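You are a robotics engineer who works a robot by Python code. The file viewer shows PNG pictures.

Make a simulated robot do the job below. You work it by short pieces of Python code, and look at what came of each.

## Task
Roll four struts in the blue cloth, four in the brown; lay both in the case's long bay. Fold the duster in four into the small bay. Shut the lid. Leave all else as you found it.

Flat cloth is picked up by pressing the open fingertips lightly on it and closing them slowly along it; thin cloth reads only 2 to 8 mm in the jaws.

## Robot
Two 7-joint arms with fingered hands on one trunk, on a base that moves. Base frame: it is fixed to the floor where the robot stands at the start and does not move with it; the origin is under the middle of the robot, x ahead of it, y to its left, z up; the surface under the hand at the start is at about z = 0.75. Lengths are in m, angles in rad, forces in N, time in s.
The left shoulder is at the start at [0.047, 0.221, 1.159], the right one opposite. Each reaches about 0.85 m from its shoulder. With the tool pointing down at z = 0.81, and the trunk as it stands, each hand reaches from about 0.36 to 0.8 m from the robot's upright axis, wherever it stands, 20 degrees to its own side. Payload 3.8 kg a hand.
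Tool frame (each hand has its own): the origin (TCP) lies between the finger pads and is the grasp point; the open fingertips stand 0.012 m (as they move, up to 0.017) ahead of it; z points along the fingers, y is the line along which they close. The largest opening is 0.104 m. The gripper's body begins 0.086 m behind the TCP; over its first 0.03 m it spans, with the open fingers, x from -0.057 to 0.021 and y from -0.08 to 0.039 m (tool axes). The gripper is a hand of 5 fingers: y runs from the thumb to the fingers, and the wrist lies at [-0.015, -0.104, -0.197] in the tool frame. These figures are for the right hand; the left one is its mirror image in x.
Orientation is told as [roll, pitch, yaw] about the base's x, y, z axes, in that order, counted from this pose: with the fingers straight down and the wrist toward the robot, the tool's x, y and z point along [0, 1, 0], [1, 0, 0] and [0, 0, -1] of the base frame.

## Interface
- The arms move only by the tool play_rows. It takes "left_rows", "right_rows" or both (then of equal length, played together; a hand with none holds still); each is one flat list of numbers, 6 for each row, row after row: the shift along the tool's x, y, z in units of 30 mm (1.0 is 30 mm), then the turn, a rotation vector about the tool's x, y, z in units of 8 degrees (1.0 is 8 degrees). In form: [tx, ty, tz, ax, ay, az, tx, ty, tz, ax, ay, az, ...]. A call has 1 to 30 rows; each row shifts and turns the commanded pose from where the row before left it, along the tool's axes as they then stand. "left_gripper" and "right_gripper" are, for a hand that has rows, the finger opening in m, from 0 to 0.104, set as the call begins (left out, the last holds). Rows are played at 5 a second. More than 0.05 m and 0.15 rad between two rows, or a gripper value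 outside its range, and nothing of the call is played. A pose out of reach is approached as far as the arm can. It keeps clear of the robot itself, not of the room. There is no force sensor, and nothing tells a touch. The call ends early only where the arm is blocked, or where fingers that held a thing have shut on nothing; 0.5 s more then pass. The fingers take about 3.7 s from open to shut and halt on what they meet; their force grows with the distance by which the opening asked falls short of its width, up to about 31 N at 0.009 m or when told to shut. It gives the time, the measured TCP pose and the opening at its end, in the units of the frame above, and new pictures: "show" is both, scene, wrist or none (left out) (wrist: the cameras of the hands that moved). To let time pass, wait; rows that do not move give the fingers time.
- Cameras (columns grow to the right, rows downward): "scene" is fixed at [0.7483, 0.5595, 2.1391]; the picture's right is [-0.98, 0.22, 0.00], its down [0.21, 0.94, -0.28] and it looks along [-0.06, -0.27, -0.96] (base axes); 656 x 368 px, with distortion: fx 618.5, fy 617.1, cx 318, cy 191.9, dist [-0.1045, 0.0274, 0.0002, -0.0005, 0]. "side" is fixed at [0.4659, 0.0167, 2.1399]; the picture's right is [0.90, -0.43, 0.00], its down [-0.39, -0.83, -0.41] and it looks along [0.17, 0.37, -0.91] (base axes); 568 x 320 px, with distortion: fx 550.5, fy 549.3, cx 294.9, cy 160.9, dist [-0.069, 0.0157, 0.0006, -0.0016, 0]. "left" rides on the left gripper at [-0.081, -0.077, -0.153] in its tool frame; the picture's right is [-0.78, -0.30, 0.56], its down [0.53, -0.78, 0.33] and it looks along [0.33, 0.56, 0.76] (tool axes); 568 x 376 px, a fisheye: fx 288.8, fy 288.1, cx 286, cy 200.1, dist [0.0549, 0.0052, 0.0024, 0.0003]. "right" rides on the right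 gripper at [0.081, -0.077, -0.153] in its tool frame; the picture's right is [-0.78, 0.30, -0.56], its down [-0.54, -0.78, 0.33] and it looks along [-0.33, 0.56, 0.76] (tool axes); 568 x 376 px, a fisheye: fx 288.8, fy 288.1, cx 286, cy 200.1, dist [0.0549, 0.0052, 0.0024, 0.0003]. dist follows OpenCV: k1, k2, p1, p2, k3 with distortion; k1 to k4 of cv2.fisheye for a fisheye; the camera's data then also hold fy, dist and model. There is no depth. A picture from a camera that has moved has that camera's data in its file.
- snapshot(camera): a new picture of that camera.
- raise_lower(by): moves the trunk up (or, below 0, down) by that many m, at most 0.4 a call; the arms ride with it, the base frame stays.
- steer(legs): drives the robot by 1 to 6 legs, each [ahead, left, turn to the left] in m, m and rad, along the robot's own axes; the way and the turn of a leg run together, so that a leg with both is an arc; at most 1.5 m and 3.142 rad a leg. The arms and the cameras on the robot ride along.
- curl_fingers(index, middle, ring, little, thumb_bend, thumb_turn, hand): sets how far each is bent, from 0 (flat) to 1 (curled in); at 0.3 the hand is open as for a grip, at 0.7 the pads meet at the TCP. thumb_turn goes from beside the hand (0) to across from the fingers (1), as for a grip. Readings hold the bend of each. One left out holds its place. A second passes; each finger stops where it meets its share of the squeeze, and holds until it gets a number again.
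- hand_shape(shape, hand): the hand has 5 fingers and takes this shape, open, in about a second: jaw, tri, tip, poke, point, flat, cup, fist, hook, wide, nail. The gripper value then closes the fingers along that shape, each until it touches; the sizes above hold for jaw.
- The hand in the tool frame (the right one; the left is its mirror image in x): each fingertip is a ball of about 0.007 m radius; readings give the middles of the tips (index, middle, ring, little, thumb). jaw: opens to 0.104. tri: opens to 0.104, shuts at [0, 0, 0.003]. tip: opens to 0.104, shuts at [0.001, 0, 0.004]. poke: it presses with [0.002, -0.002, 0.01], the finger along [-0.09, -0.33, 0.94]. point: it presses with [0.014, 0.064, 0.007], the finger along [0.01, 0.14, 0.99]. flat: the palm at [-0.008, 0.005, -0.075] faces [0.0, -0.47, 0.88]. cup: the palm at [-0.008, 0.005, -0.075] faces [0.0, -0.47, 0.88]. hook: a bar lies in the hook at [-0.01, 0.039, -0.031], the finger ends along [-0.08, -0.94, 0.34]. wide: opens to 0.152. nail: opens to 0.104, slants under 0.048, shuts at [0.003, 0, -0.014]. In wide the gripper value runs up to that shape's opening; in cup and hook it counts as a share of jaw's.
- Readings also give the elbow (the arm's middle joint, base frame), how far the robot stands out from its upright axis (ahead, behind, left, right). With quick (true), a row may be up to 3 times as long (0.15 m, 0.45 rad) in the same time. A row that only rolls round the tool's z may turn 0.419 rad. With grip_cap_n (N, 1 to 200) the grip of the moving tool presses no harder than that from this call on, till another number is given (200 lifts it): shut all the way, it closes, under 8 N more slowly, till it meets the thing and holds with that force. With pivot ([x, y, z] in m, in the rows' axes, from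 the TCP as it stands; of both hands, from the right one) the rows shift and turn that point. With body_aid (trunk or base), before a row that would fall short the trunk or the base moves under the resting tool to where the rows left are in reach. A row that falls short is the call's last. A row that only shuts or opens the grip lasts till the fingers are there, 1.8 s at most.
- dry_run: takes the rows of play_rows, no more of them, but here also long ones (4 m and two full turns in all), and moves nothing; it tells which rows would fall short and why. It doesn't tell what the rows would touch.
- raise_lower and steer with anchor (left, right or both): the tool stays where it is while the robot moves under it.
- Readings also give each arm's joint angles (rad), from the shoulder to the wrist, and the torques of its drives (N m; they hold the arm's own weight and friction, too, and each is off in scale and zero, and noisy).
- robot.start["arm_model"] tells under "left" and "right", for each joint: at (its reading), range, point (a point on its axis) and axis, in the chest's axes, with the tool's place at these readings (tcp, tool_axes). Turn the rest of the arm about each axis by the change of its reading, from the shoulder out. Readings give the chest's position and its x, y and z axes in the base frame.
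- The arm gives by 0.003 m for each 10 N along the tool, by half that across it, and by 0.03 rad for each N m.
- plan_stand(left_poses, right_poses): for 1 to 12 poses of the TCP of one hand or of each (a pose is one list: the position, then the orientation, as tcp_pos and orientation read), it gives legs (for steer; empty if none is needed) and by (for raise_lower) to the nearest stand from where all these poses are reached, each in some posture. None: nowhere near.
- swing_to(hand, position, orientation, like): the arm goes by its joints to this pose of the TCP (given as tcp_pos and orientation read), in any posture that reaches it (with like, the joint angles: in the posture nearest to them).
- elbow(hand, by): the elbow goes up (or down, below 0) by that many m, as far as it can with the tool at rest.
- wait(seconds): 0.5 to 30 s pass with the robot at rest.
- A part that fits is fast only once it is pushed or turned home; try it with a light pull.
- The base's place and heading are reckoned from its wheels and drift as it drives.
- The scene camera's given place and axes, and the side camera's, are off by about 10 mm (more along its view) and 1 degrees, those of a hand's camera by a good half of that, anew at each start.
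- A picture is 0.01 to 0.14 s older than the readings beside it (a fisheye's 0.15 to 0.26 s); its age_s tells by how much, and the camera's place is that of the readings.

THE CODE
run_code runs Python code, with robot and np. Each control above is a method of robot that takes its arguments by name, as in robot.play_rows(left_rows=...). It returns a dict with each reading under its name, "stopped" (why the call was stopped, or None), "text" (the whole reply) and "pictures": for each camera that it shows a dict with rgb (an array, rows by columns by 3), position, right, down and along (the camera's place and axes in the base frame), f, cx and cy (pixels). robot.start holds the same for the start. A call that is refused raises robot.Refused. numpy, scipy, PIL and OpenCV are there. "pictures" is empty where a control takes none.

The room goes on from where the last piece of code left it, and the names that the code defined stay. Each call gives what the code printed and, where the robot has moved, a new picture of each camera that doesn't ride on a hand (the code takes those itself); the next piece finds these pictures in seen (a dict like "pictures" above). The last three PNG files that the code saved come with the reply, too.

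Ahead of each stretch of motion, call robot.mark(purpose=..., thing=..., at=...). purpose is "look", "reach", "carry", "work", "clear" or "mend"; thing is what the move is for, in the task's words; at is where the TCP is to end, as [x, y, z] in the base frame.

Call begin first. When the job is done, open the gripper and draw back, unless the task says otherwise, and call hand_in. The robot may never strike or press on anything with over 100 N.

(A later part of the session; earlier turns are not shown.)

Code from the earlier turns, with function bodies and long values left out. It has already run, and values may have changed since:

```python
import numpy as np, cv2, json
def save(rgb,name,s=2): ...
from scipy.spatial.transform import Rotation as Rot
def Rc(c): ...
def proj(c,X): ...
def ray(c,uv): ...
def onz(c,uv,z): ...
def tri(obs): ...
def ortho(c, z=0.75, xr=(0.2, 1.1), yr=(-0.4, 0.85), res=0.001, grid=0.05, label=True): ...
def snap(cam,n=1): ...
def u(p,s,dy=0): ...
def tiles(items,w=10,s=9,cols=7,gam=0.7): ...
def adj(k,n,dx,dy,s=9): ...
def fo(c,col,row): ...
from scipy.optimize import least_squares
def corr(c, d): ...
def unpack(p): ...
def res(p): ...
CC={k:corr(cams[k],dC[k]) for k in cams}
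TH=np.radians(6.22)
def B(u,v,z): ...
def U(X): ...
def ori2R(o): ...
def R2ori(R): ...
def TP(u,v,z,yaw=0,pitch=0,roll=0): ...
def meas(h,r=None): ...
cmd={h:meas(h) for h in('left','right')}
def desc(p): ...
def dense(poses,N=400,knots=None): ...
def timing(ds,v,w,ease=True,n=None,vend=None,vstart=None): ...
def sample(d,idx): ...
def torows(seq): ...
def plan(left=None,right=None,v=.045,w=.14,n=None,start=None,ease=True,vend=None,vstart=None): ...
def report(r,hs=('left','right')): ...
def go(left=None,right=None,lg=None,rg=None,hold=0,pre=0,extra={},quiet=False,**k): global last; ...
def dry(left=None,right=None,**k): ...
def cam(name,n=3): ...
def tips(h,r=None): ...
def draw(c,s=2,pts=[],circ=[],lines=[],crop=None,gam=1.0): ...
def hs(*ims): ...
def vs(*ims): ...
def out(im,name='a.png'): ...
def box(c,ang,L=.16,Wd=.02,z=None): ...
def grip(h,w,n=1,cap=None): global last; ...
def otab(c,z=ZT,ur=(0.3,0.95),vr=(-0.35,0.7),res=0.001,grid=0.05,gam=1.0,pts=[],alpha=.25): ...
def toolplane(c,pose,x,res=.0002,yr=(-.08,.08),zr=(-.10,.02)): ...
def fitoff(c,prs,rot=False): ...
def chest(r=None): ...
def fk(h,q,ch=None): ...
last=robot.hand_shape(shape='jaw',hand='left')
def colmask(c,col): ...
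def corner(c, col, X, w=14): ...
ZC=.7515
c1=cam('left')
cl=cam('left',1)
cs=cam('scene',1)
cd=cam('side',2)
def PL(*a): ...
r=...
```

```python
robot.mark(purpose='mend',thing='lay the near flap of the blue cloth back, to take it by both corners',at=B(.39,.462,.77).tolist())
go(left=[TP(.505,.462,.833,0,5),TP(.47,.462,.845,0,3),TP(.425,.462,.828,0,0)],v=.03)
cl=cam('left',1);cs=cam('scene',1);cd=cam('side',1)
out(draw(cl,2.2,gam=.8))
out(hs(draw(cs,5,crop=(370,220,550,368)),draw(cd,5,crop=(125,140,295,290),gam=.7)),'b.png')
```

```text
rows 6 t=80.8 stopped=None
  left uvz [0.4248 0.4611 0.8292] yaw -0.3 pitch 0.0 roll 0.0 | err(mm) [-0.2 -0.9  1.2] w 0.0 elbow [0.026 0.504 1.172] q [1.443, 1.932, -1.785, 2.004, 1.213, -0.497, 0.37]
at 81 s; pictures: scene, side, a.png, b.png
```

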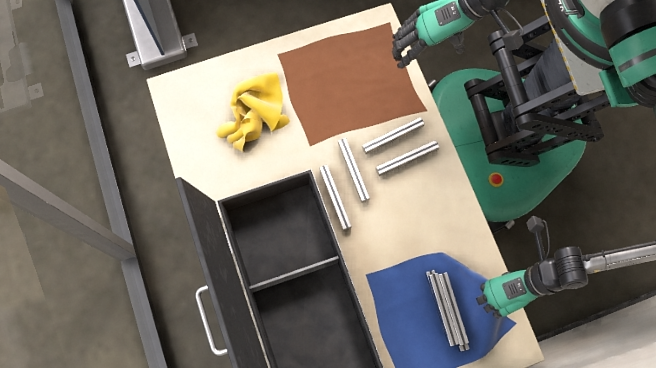

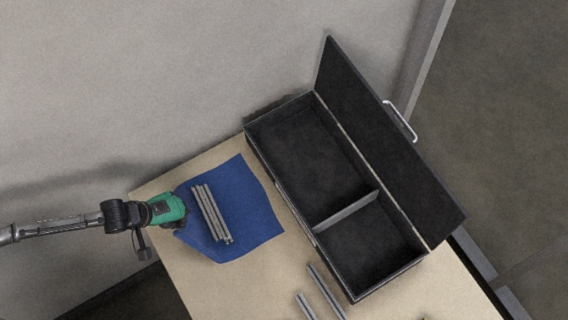

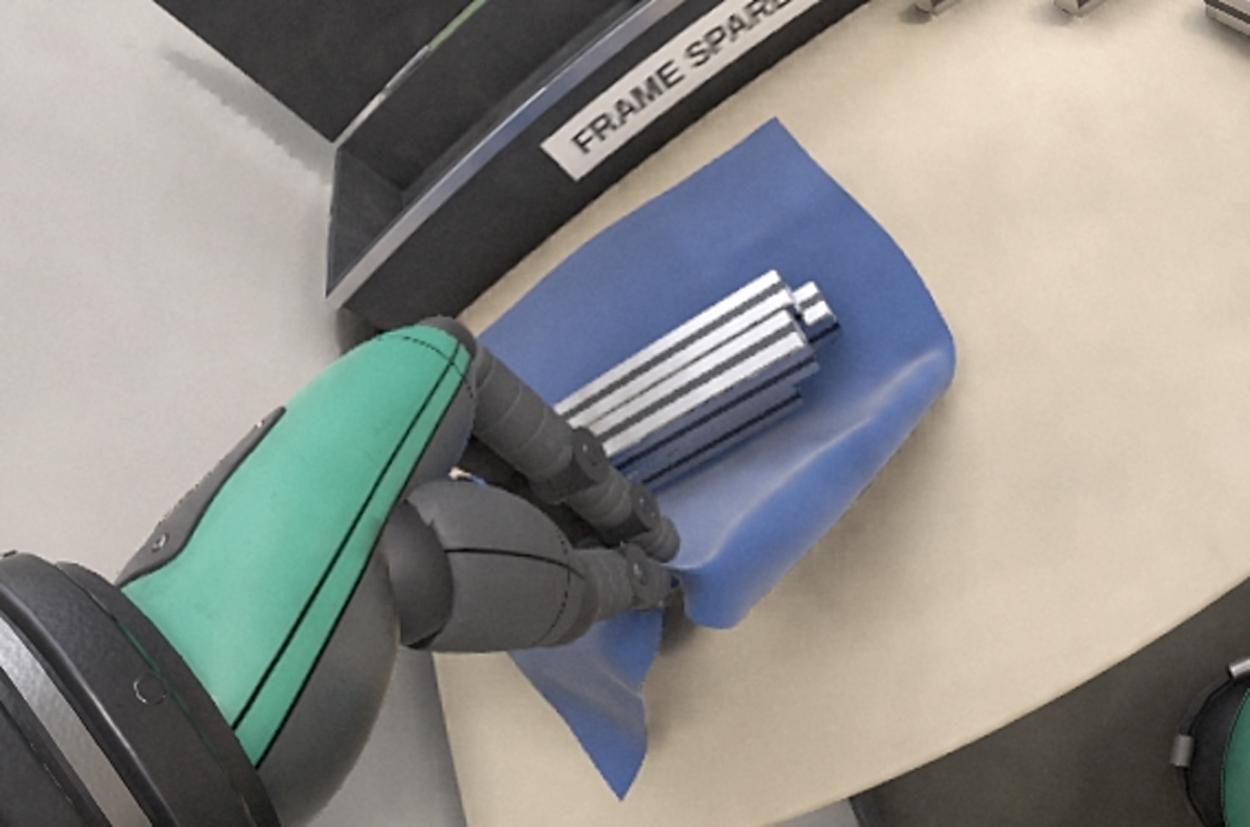

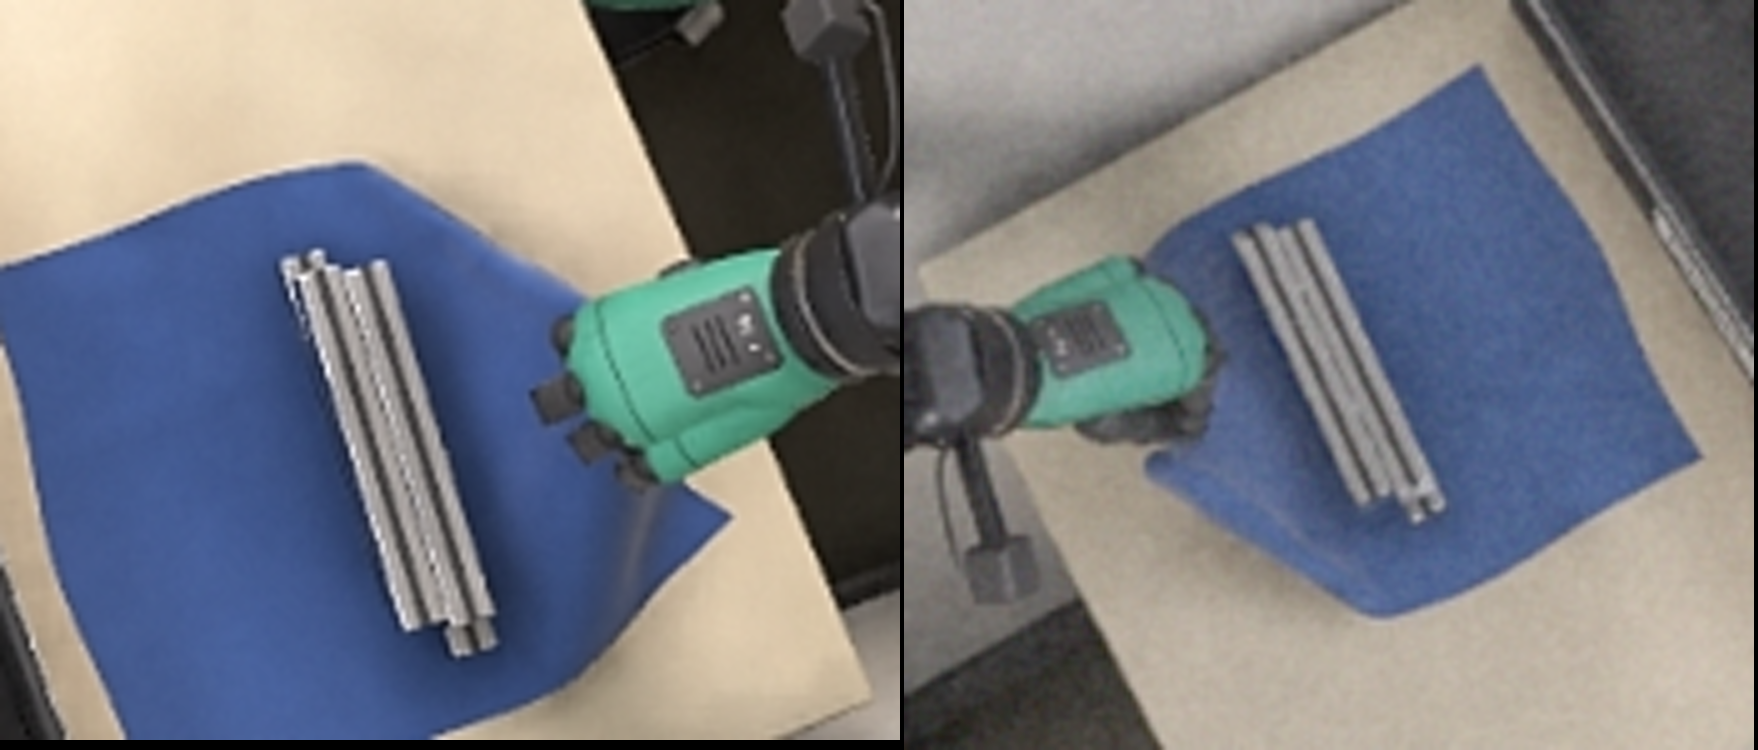

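```python
def symbar(c,a,b):
    f=lambda p:np.r_[proj(c,np.array([p[0],p[2],p[1]]))-a,proj(c,np.array([p[0],-p[2],p[1]]))-b]
    s=least_squares(f,[.15,.7,.1]); return s.x,s.fun
print('upper',symbar(CC['S'],u((1305,285),2.5),u((1238,92),2.5)))
print('lower',symbar(CC['S'],u((1240,392),2.5),u((1183,208),2.5)))
out(draw(CC['S'],6,crop=(440,0,656,190),gam=.6),'a.png')
def chest_at(bu,bv,hd,dz=0,pitch=.1288,fx=.0076):
    Rz=Rot.from_euler('z',np.radians(hd)+TH).as_matrix()
    return B(bu,bv,0)+Rz@np.array([fx,0,1.1631+dz]),Rz@Rot.from_euler('y',pitch).as_matrix()
def wristd(h,pose,ch):
    sg=1 if h=='left' else -1
    w=pose[0]+pose[1]@np.array([.015*sg,-.1045,-.197]); s=ch[0]+ch[1]@np.array([.0397,.221*sg,0]); return np.linalg.norm(w-s)
for st in[(.04,.14,12,0),(.04,.14,12,-.1),(.05,.16,10,-.1),(.03,.18,12,-.1),(.05,.12,20,-.1),(.02,.2,10,-.1)]:
    ch=chest_at(*st)
    print(st,'Lsh',U(ch[0]+ch[1]@[.0397,.221,0]),[round(wristd('right',TP(*p),ch),3) for p in[(.44,.43,.76,45),(.54,.355,.79,40),(.62,.36,.76,40)]],[round(wristd('left',TP(*p),ch),3) for p in[(.40,.53,.76,0),(.54,.57,.79,0),(.62,.565,.76,0),(.845,.45,.79,0,-20)]])
```

```text
upper (array([0.1412, 0.7627, 0.1083]), array([ 0.1433, -0.0496, -0.1486,  0.053 ]))
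lower (array([0.1246, 0.4598, 0.1193]), array([ 0.588 , -0.1902, -0.6076,  0.2017]))
(0.04, 0.14, 12, 0) Lsh [0.04   0.3659 1.158 ] [np.float64(0.52), np.float64(0.511), np.float64(0.579)] [np.float64(0.371), np.float64(0.483), np.float64(0.559), np.float64(0.683)]
(0.04, 0.14, 12, -0.1) Lsh [0.04   0.3659 1.058 ] [np.float64(0.49), np.float64(0.486), np.float64(0.553)] [np.float64(0.328), np.float64(0.458), np.float64(0.531), np.float64(0.658)]
(0.05, 0.16, 10, -0.1) Lsh [0.0579 0.3858 1.058 ] [np.float64(0.474), np.float64(0.473), np.float64(0.54)] [np.float64(0.303), np.float64(0.433), np.float64(0.507), np.float64(0.638)]
(0.03, 0.18, 12, -0.1) Lsh [0.03   0.4059 1.058 ] [np.float64(0.462), np.float64(0.466), np.float64(0.536)] [np.float64(0.316), np.float64(0.449), np.float64(0.526), np.float64(0.663)]
(0.05, 0.12, 20, -0.1) Lsh [0.0186 0.3437 1.058 ] [np.float64(0.476), np.float64(0.465), np.float64(0.528)] [np.float64(0.357), np.float64(0.487), np.float64(0.559), np.float64(0.682)]
(0.02, 0.2, 10, -0.1) Lsh [0.0279 0.4258 1.058 ] [np.float64(0.459), np.float64(0.469), np.float64(0.541)] [np.float64(0.31), np.float64(0.443), np.float64(0.521), np.float64(0.663)]
at 81 s; pictures: a.png
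```

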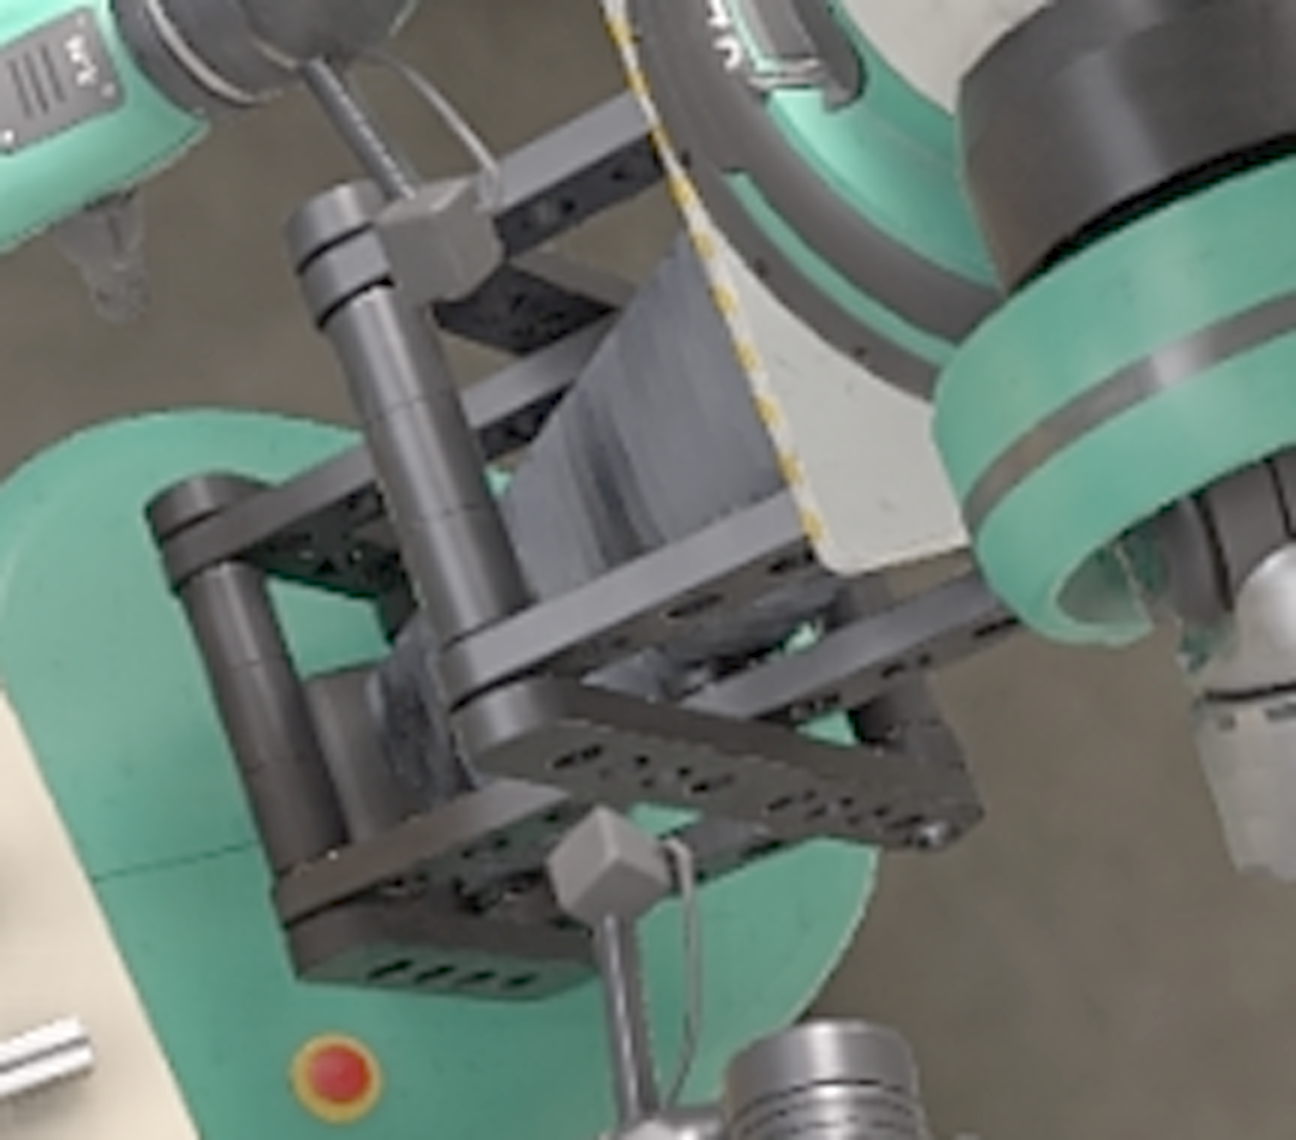

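```python
out(hs(otab(c1,.03,(0,.9),(-.1,.8),.0012,.05,gam=.6),otab(CC['L'],.25,(-.1,.6),(-.2,.7),.0012,.05,gam=.6)),'a.png')
out(hs(draw(c1,2,gam=.6),draw(CC['R'],2,crop=(0,200,300,376),gam=.6)),'b.png')
```

```text
at 81 s; pictures: a.png, b.png
```

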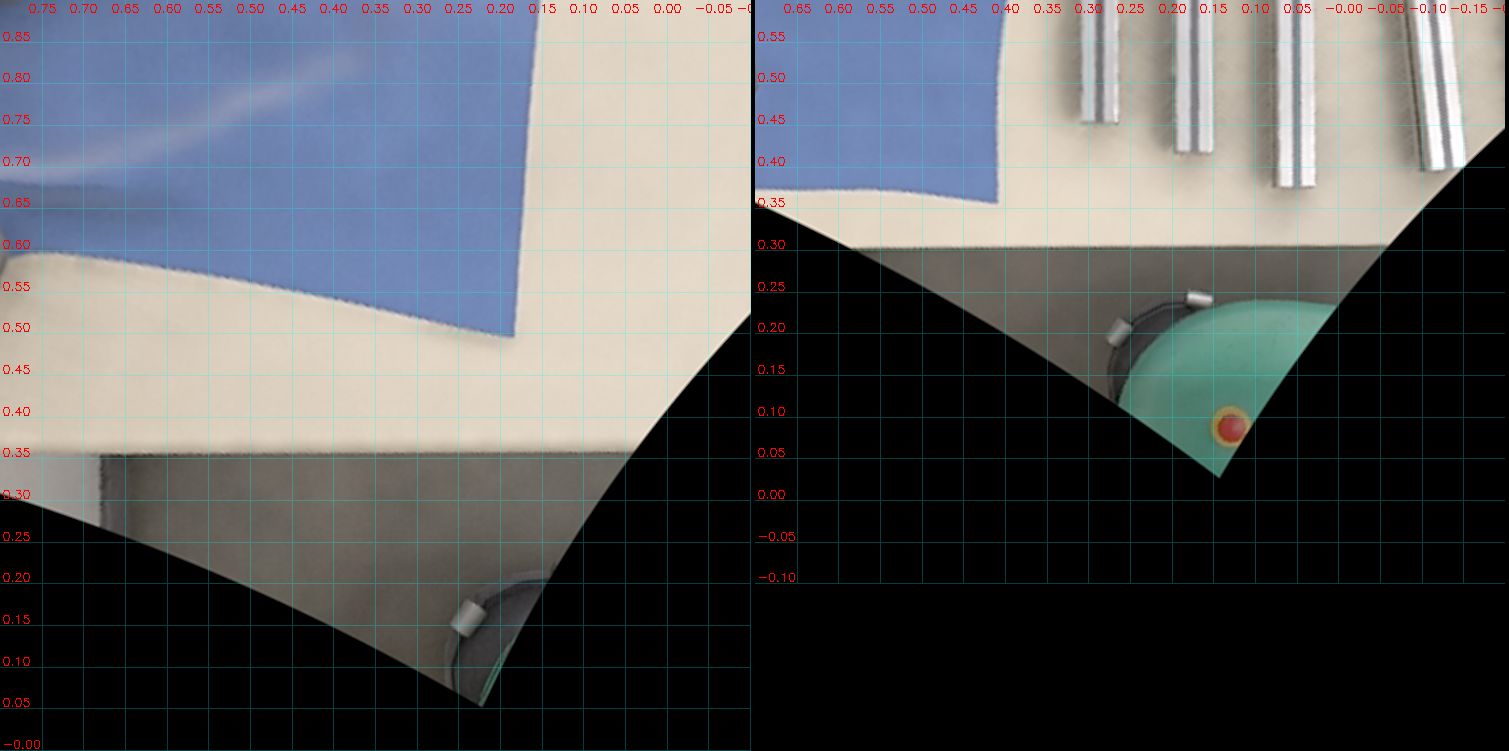

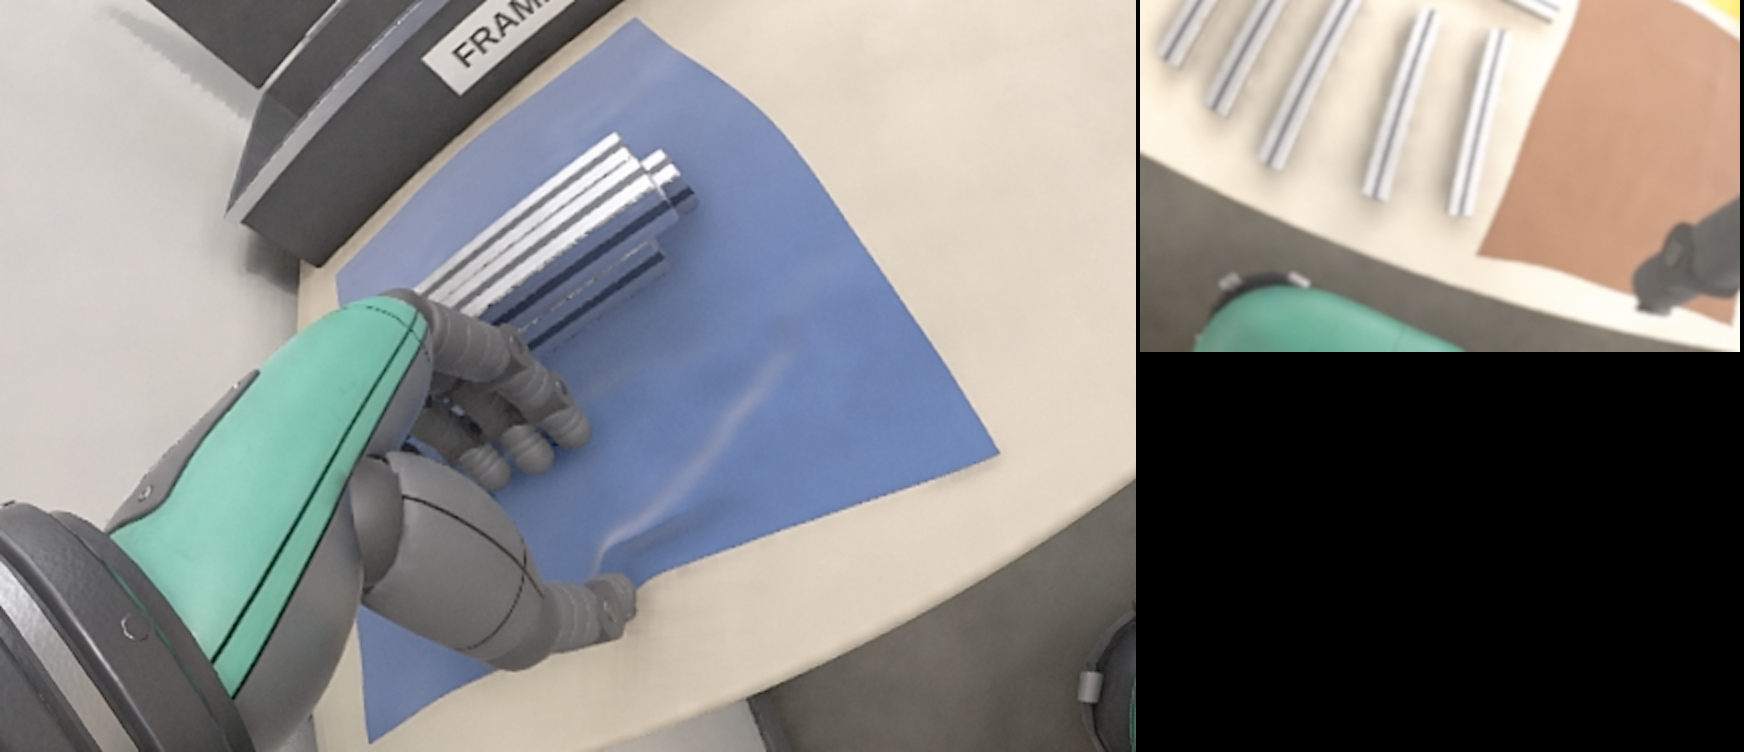

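```python
def handcam(h,pose):
    c0=CC['L' if h=='left' else 'R']; p0,R0_=meas(h,robot.start); c=dict(c0); M=pose[1]@R0_.T
    c['position']=pose[0]+M@(c0['position']-p0)
    for k in('right','down','along'): c[k]=M@c0[k]
    return c
cc=handcam('left',TP(.3908,.4604,.7789,0,-4))
for p in[(790,648),(800,678),(660,692)]: print('foot',U(onz(cc,u(p,2),.04)))
robot.mark(purpose='work',thing='roll the near flap of the blue cloth over the struts',at=B(.535,.462,.815).tolist())
go(left=[TP(.47,.462,.845,0,3),TP(.51,.462,.838,0,8),TP(.534,.462,.818,0,12)],v=.03)
cl=cam('left',1);cs=cam('scene',1);cd=cam('side',1)
out(draw(cl,2.2,gam=.8))
out(hs(draw(cs,5,crop=(370,220,550,368)),draw(cd,5,crop=(125,140,295,290),gam=.7)),'b.png')
```

```text
foot [0.4144 0.5843 0.04  ]
foot [0.367  0.5879 0.04  ]
foot [0.4315 0.8101 0.04  ]
rows 6 t=82.5 stopped=None
  left uvz [0.5347 0.4617 0.8187] yaw -0.3 pitch 12.1 roll 0.2 | err(mm) [ 0.7 -0.3  0.7] w 0.0 elbow [0.163 0.493 1.141] q [1.438, 1.452, -1.642, 1.489, 1.48, -0.81, 0.188]
at 83 s; pictures: scene, side, a.png, b.png
```

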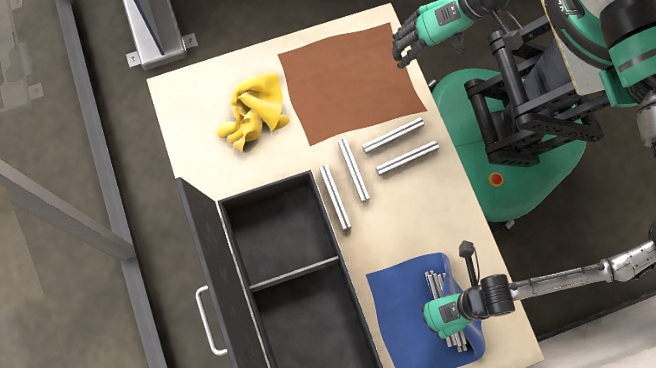

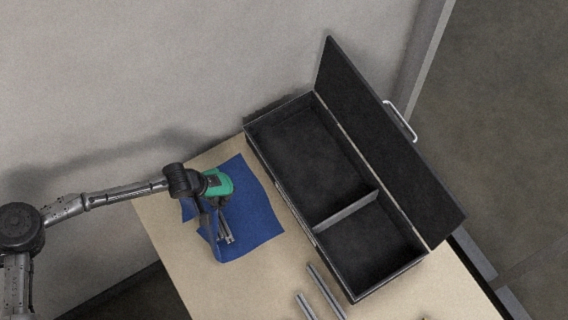

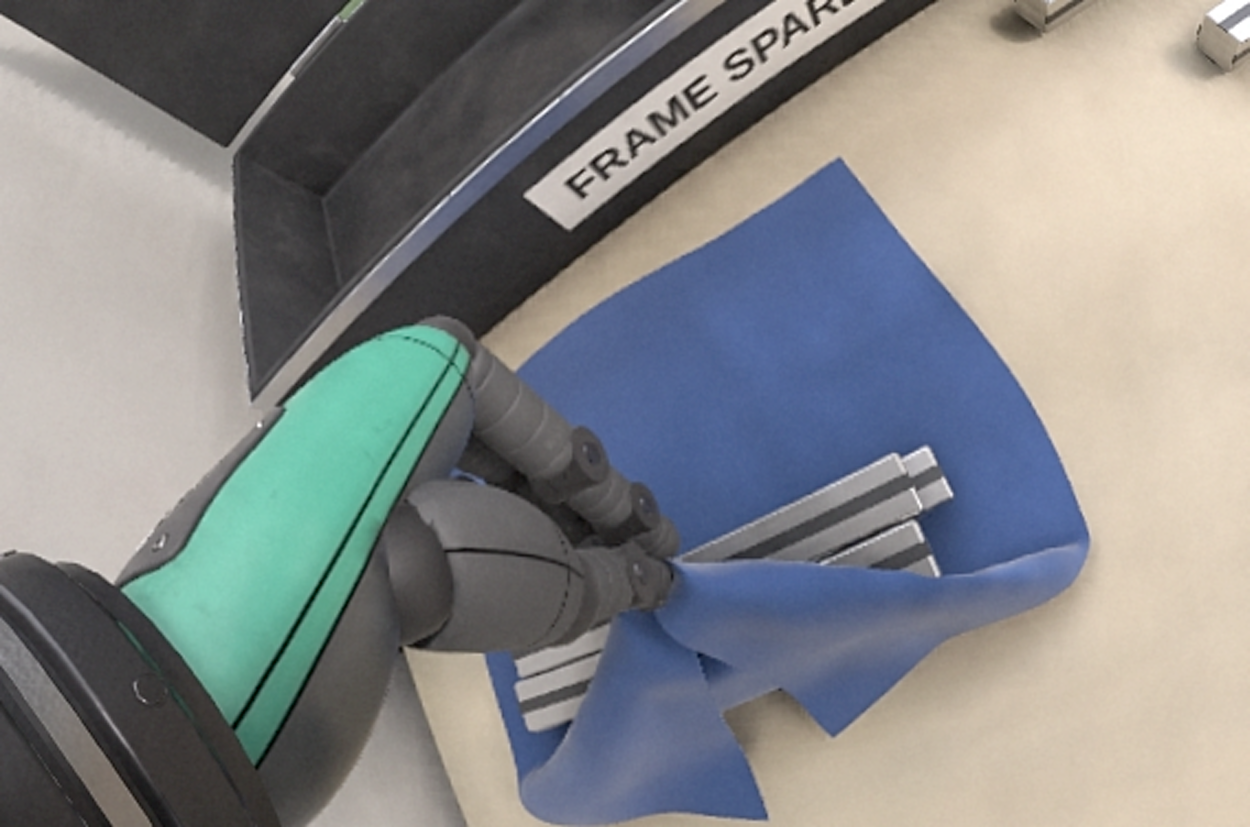

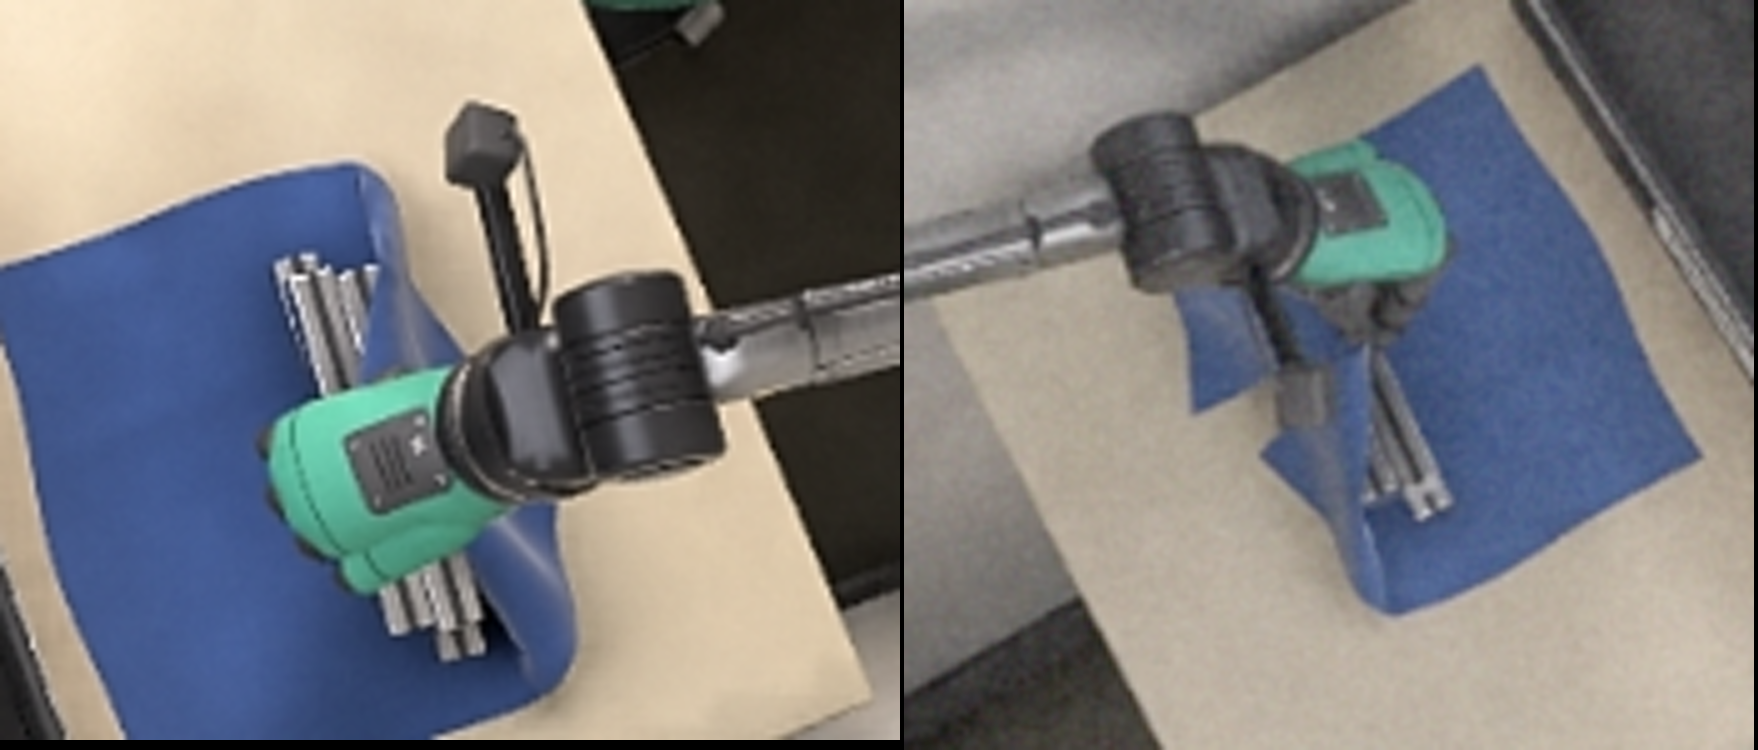

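```python
def leg_to(bu,bv,hd):
    x,y,h=last['robot x, y, heading']; T=B(bu,bv,0); th=np.radians(hd)+TH-h
    d=Rot.from_euler('z',-h).apply(T-[x,y,0])[:2]
    if abs(th)<1e-3: return [float(d[0]),float(d[1]),0.]
    s,c=np.sin(th)/th,(1-np.cos(th))/th
    a=np.linalg.solve([[s,-c],[c,s]],d); return [float(a[0]),float(a[1]),float(th)]
def sync():
    for h in cmd: cmd[h]=meas(h)
def basepos():
    x,y,h=last['robot x, y, heading']; print('base',U([x,y,0])[:2],'heading',round(np.degrees(h-TH),1),'chest',last['chest position'],'stands out',last['stands out'])
robot.mark(purpose='reach',thing='stand from which both hands reach the blue cloth',at=B(.535,.462,.818).tolist())
lg_=leg_to(.11,.055,15); print(lg_)
last=robot.steer(legs=[lg_],anchor='left'); report(last); basepos(); sync()
cl=cam('left',1);cs=cam('scene',1);cd=cam('side',1);cr=cam('right',1)
out(hs(draw(cl,1.5,gam=.8),draw(cr,1.5)))
out(hs(draw(cs,4,crop=(340,130,550,368),circ=np.r_[tips('left'),tips('right')]),draw(cd,4,crop=(125,120,345,320),gam=.7,circ=np.r_[tips('left'),tips('right')])),'b.png')
```

```text
[0.11514014612365792, 0.04606114780218398, 0.37035886727319667]
t=86.3 stopped=None
  left uvz [0.528  0.469  0.8196] yaw 0.8 pitch 12.0 roll 0.1 | err(mm) [-6.   7.   1.6] w 0.0 elbow [0.161 0.565 1.126] q [1.491, 1.155, -1.672, 1.765, 1.229, -0.902, 0.461]
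  right uvz [0.5013 0.2345 1.0981] yaw 16.0 pitch 0.1 roll -0.2 | err(mm) [ 71.7 215.5   0.1] w 0.1038 elbow [ 0.486 -0.126  1.273] q [2.101, 0.293, -1.515, 1.901, -1.796, 1.632, -1.552]
base [0.1121 0.0568] heading 16.0 chest [0.1107, 0.0698, 1.1636] stands out [0.58, 0.38, 0.54, 0.35]
at 86 s; pictures: scene, side, a.png, b.png
```

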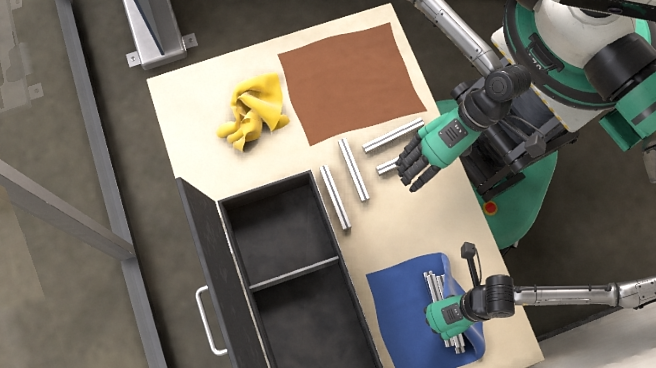

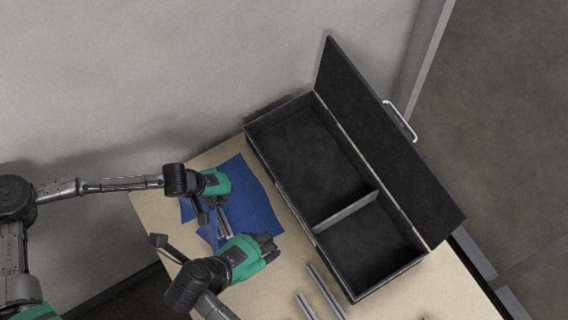

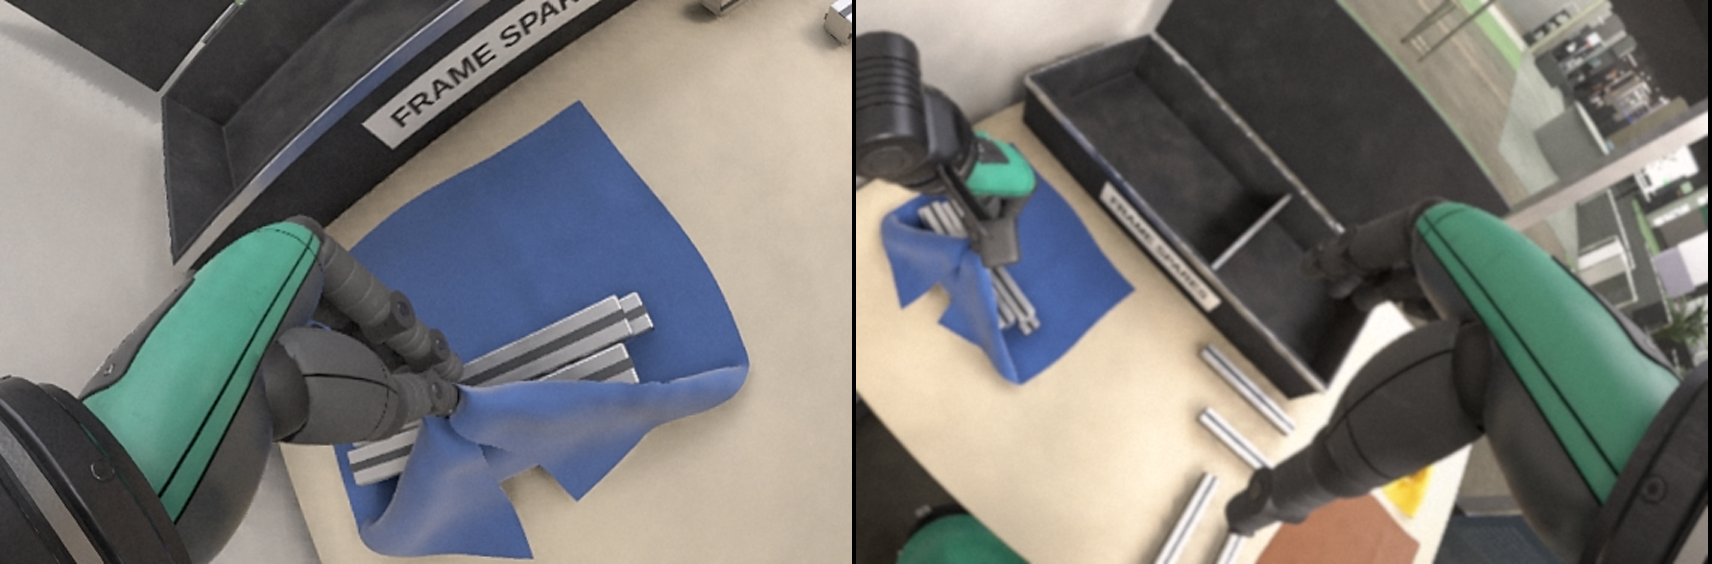

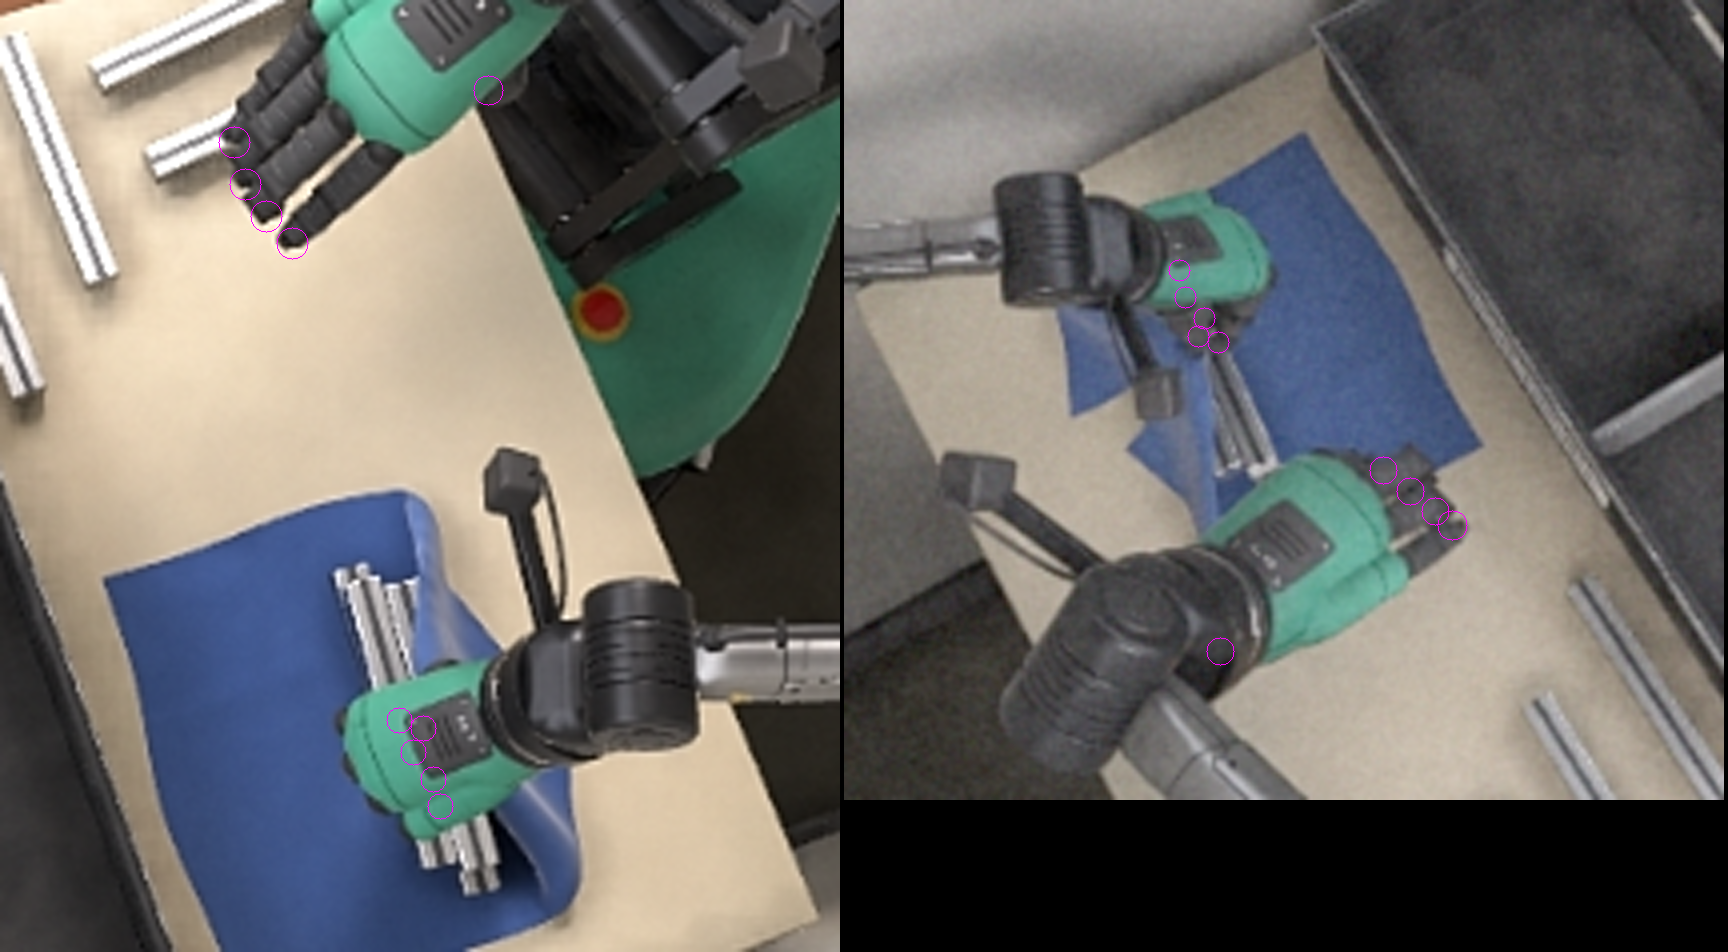

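```python
out(vs(hs(otab(cl,ZC,(.40,.58),(.30,.62),.0004,.02),otab(cr,ZC,(.40,.58),(.30,.62),.0004,.02)),hs(otab(cd,.7545,(.40,.58),(.30,.62),.0004,.02,gam=.7),otab(cs,.793,(.40,.58),(.30,.62),.0004,.02))),'b.png')
# sphere model of the right hand in its tool frame (left: mirrored in x)
SPH=np.array([[0,0,0,.014],[-.025,.01,-.005,.014],[-.012,.025,-.035,.026],[-.04,.02,-.035,.022],[0,-.035,-.035,.018],[0,-.04,-.07,.028],[-.015,.012,-.085,.036],[-.018,-.02,-.11,.04],[-.015,-.055,-.14,.042],[-.015,-.08,-.17,.045],[-.015,-.1045,-.197,.056],[.045,-.077,-.153,.014],[.081,-.077,-.153,.026]])
def spheres(h,pose,elbow=None):
    S=SPH.copy()
    if h=='left': S[:,0]*=-1
    C=pose[0]+S[:,:3]@pose[1].T; r=S[:,3]
    if elbow is not None:
        C=np.r_[C,np.linspace(C[10],elbow,7)[1:]]; r=np.r_[r,[.035]*5,.06]
    return C,r
def gap(pl,pr,el=None,er=None):
    A,ra=spheres('left',pl,el);Bb,rb=spheres('right',pr,er)
    D=np.linalg.norm(A[:,None]-Bb[None],axis=2)-ra[:,None]-rb[None]; i=np.unravel_index(D.argmin(),D.shape); return round(float(D.min()),3),tuple(int(k) for k in i)
def pathgap(left=None,right=None,**k):
    S=plan(left,right,**k); n=len(next(iter(S.values())))
    return min((gap(S['left'][i] if 'left' in S else cmd['left'],S['right'][i] if 'right' in S else cmd['right'],np.array(last['left_elbow']),np.array(last['right_elbow'])),i) for i in range(n))
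for p in[(.458,.435,.762,90,0,0),(.458,.435,.762,90,0,25),(.458,.435,.762,90,0,-25),(.458,.435,.762,70,0,25),(.458,.435,.762,60,-30,0)]:
    print(p,gap(cmd['left'],TP(*p),np.array(last['left_elbow'])),'wrist',U(spheres('right',TP(*p))[0][10]),'cam',U(spheres('right',TP(*p))[0][12]))
```

```text
(0.458, 0.435, 0.762, 90, 0, 0) (-0.018, (12, 10)) wrist [0.473  0.3305 0.959 ] cam [0.377 0.358 0.915]
(0.458, 0.435, 0.762, 90, 0, 25) (-0.018, (4, 6)) wrist [0.5549 0.3305 0.9342] cam [0.4492 0.358  0.9349]
(0.458, 0.435, 0.762, 90, 0, -25) (0.015, (0, 3)) wrist [0.3883 0.3305 0.9469] cam [0.3199 0.358  0.8664]
(0.458, 0.435, 0.762, 70, 0, 25) (-0.005, (4, 6)) wrist [0.5133 0.3037 0.9342] cam [0.4234 0.3656 0.9349]
(0.458, 0.435, 0.762, 60, -30, 0) (0.029, (4, 2)) wrist [0.3765 0.2638 0.8804] cam [0.3163 0.3515 0.856 ]
at 86 s; pictures: b.png
```

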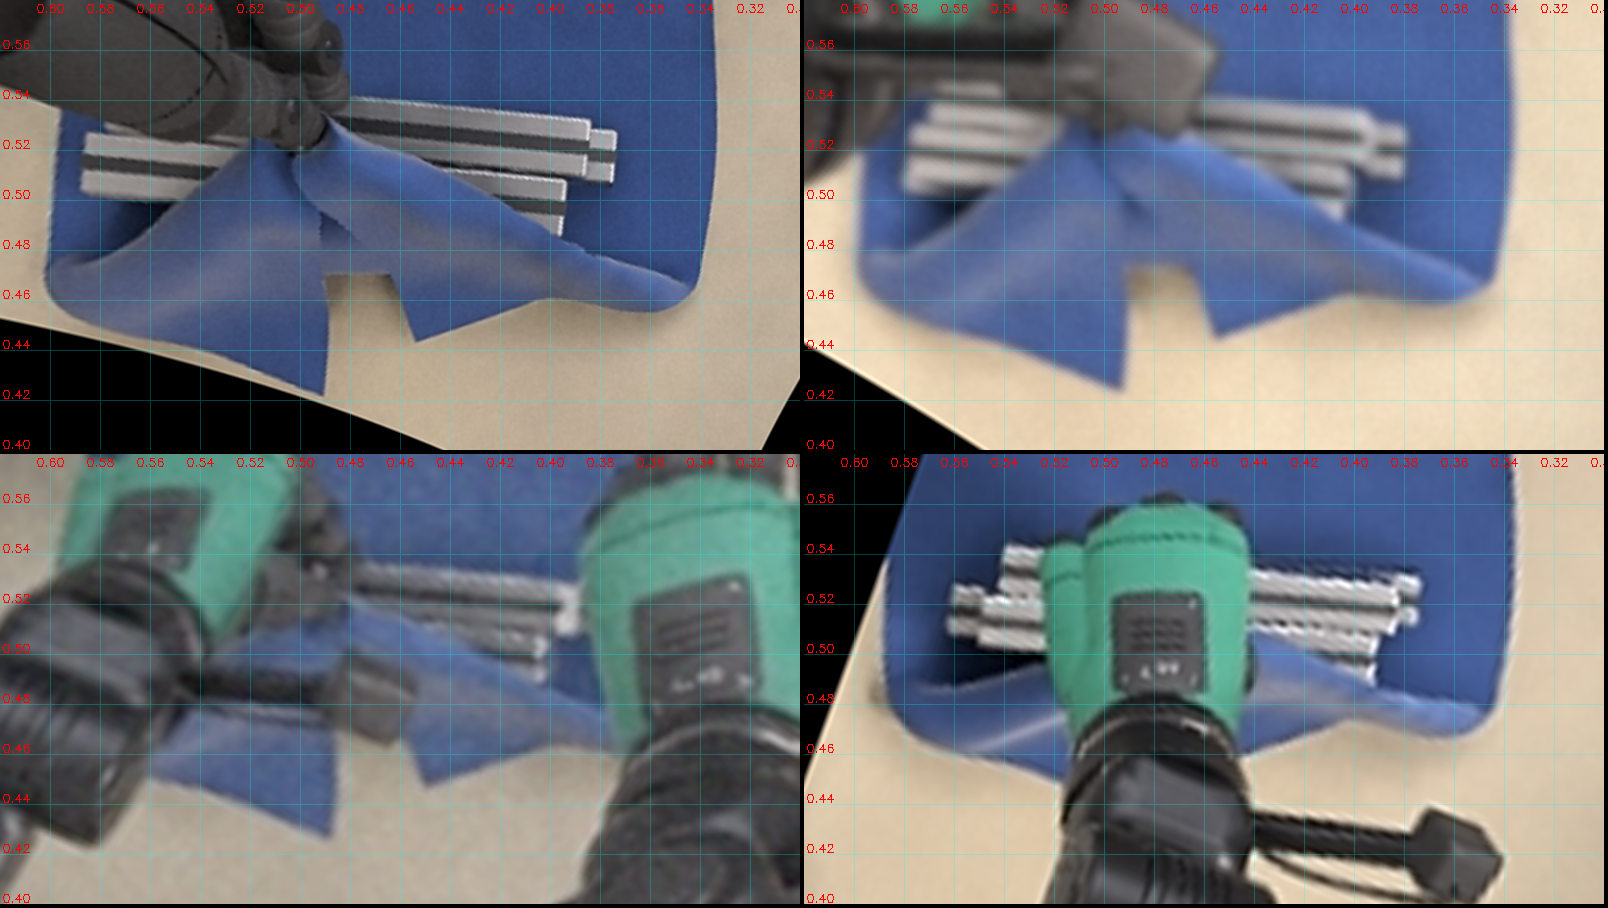

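```python
Rp=[TP(.43,.30,.92,24,-22),TP(.435,.40,.81,30,-32),TP(.452,.441,.778,30,-32)]
print(pathgap(right=Rp)); r=dry(right=Rp+[TP(.455,.443,.762,30,-32),TP(.41,.39,.762,45,-25),TP(.368,.356,.762,55,-20),TP(.39,.375,.76,45,0),TP(.47,.36,.85,45,0),TP(.55,.355,.79,45,10),TP(.62,.365,.76,45,0)])
st={'left':cmd['left'],'right':TP(.455,.443,.762,30,-32)}
print(pathgap(left=[TP(.475,.466,.832,0,5),TP(.425,.464,.815,0,0),TP(.385,.464,.775,0,0)],right=[TP(.425,.405,.762,42,-30),TP(.39,.372,.762,52,-27),TP(.368,.356,.762,58,-25)],start=st))
```

```text
((0.024, (4, 2)), 13)
26 rows: right hand would fall short: row 10, 11 (row 10: joint 2, 5 at its end (1 is at the shoulder); short by 0.031 m and 0.0 rad; another posture of the arm reaches the last pose; with body_aid the robot looks for a place from which the rows are in reach)
right fingertips at the last pose, as now bent (base frame): [[0.609, 0.479, 0.758], [0.623, 0.469, 0.757], [0.636, 0.458, 0.761], [0.647, 0.447, 0.78], [0.54, 0.384, 0.758]]
((0.032, (4, 2)), 0)
at 86 s; pictures: scene, side
```

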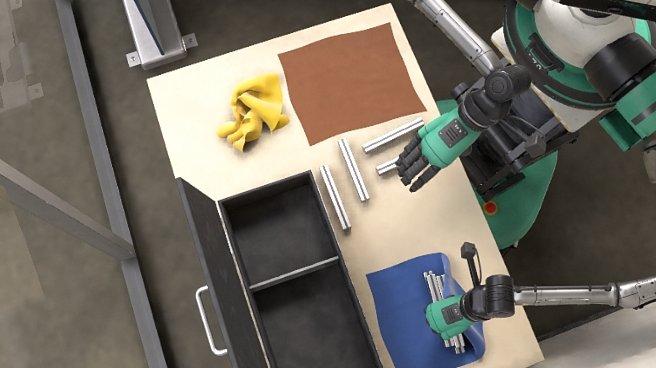

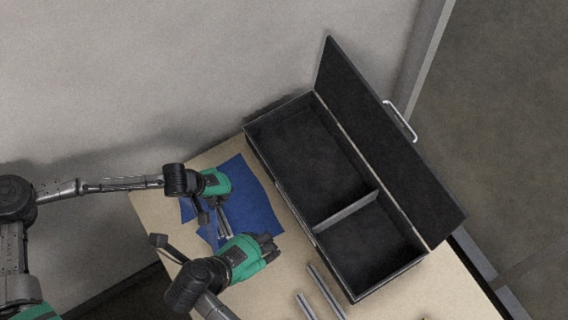

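```python
for yw,pt in[(45,-30),(55,-30),(60,-25)]:
    Rp=[TP(.44,.30,.92,yw-15,-18),TP(.44,.40,.81,yw,pt),TP(.452,.441,.778,yw,pt)]
    print(yw,pt,pathgap(right=Rp)); r=dry(right=Rp+[TP(.455,.443,.762,yw,pt),TP(.41,.39,.762,yw+8,pt+5),TP(.368,.356,.762,yw+15,pt+10),TP(.39,.375,.76,50,0),TP(.47,.36,.85,45,0),TP(.55,.355,.79,45,10),TP(.62,.365,.76,45,0)])
```

```text
45 -30 ((0.02, (4, 2)), 12)
25 rows: right hand would fall short: row 10, 11 (row 10: joint 2, 5 at its end (1 is at the shoulder); short by 0.03 m and 0.0 rad; another posture of the arm reaches the last pose; with body_aid the robot looks for a place from which the rows are in reach)
right fingertips at the last pose, as now bent (base frame): [[0.609, 0.479, 0.757], [0.623, 0.469, 0.756], [0.636, 0.458, 0.76], [0.647, 0.447, 0.78], [0.54, 0.384, 0.758]]
55 -30 ((0.019, (4, 2)), 12)
26 rows: right hand would fall short: row 9, 10, 11, 12, 13 (row 9: joint 2, 5 at its end (1 is at the shoulder); short by 0.041 m and 0.07 rad; another posture of the arm reaches the last pose; with body_aid the robot looks for a place from which the rows are in reach)
right fingertips at the last pose, as now bent (base frame): [[0.609, 0.479, 0.758], [0.623, 0.469, 0.757], [0.636, 0.458, 0.761], [0.647, 0.447, 0.78], [0.541, 0.384, 0.758]]
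60 -25 ((0.016, (4, 2)), 12)
26 rows: right hand would fall short: row 8, 9, 11, 12, 13 (row 8: joint 2, 5 at its end (1 is at the shoulder); short by 0.011 m and 0.017 rad; another posture of the arm reaches the last pose; with body_aid the robot looks for a place from which the rows are in reach)
right fingertips at the last pose, as now bent (base frame): [[0.609, 0.479, 0.757], [0.623, 0.469, 0.757], [0.636, 0.459, 0.761], [0.646, 0.448, 0.78], [0.54, 0.384, 0.758]]
at 86 s; pictures: scene, side
```

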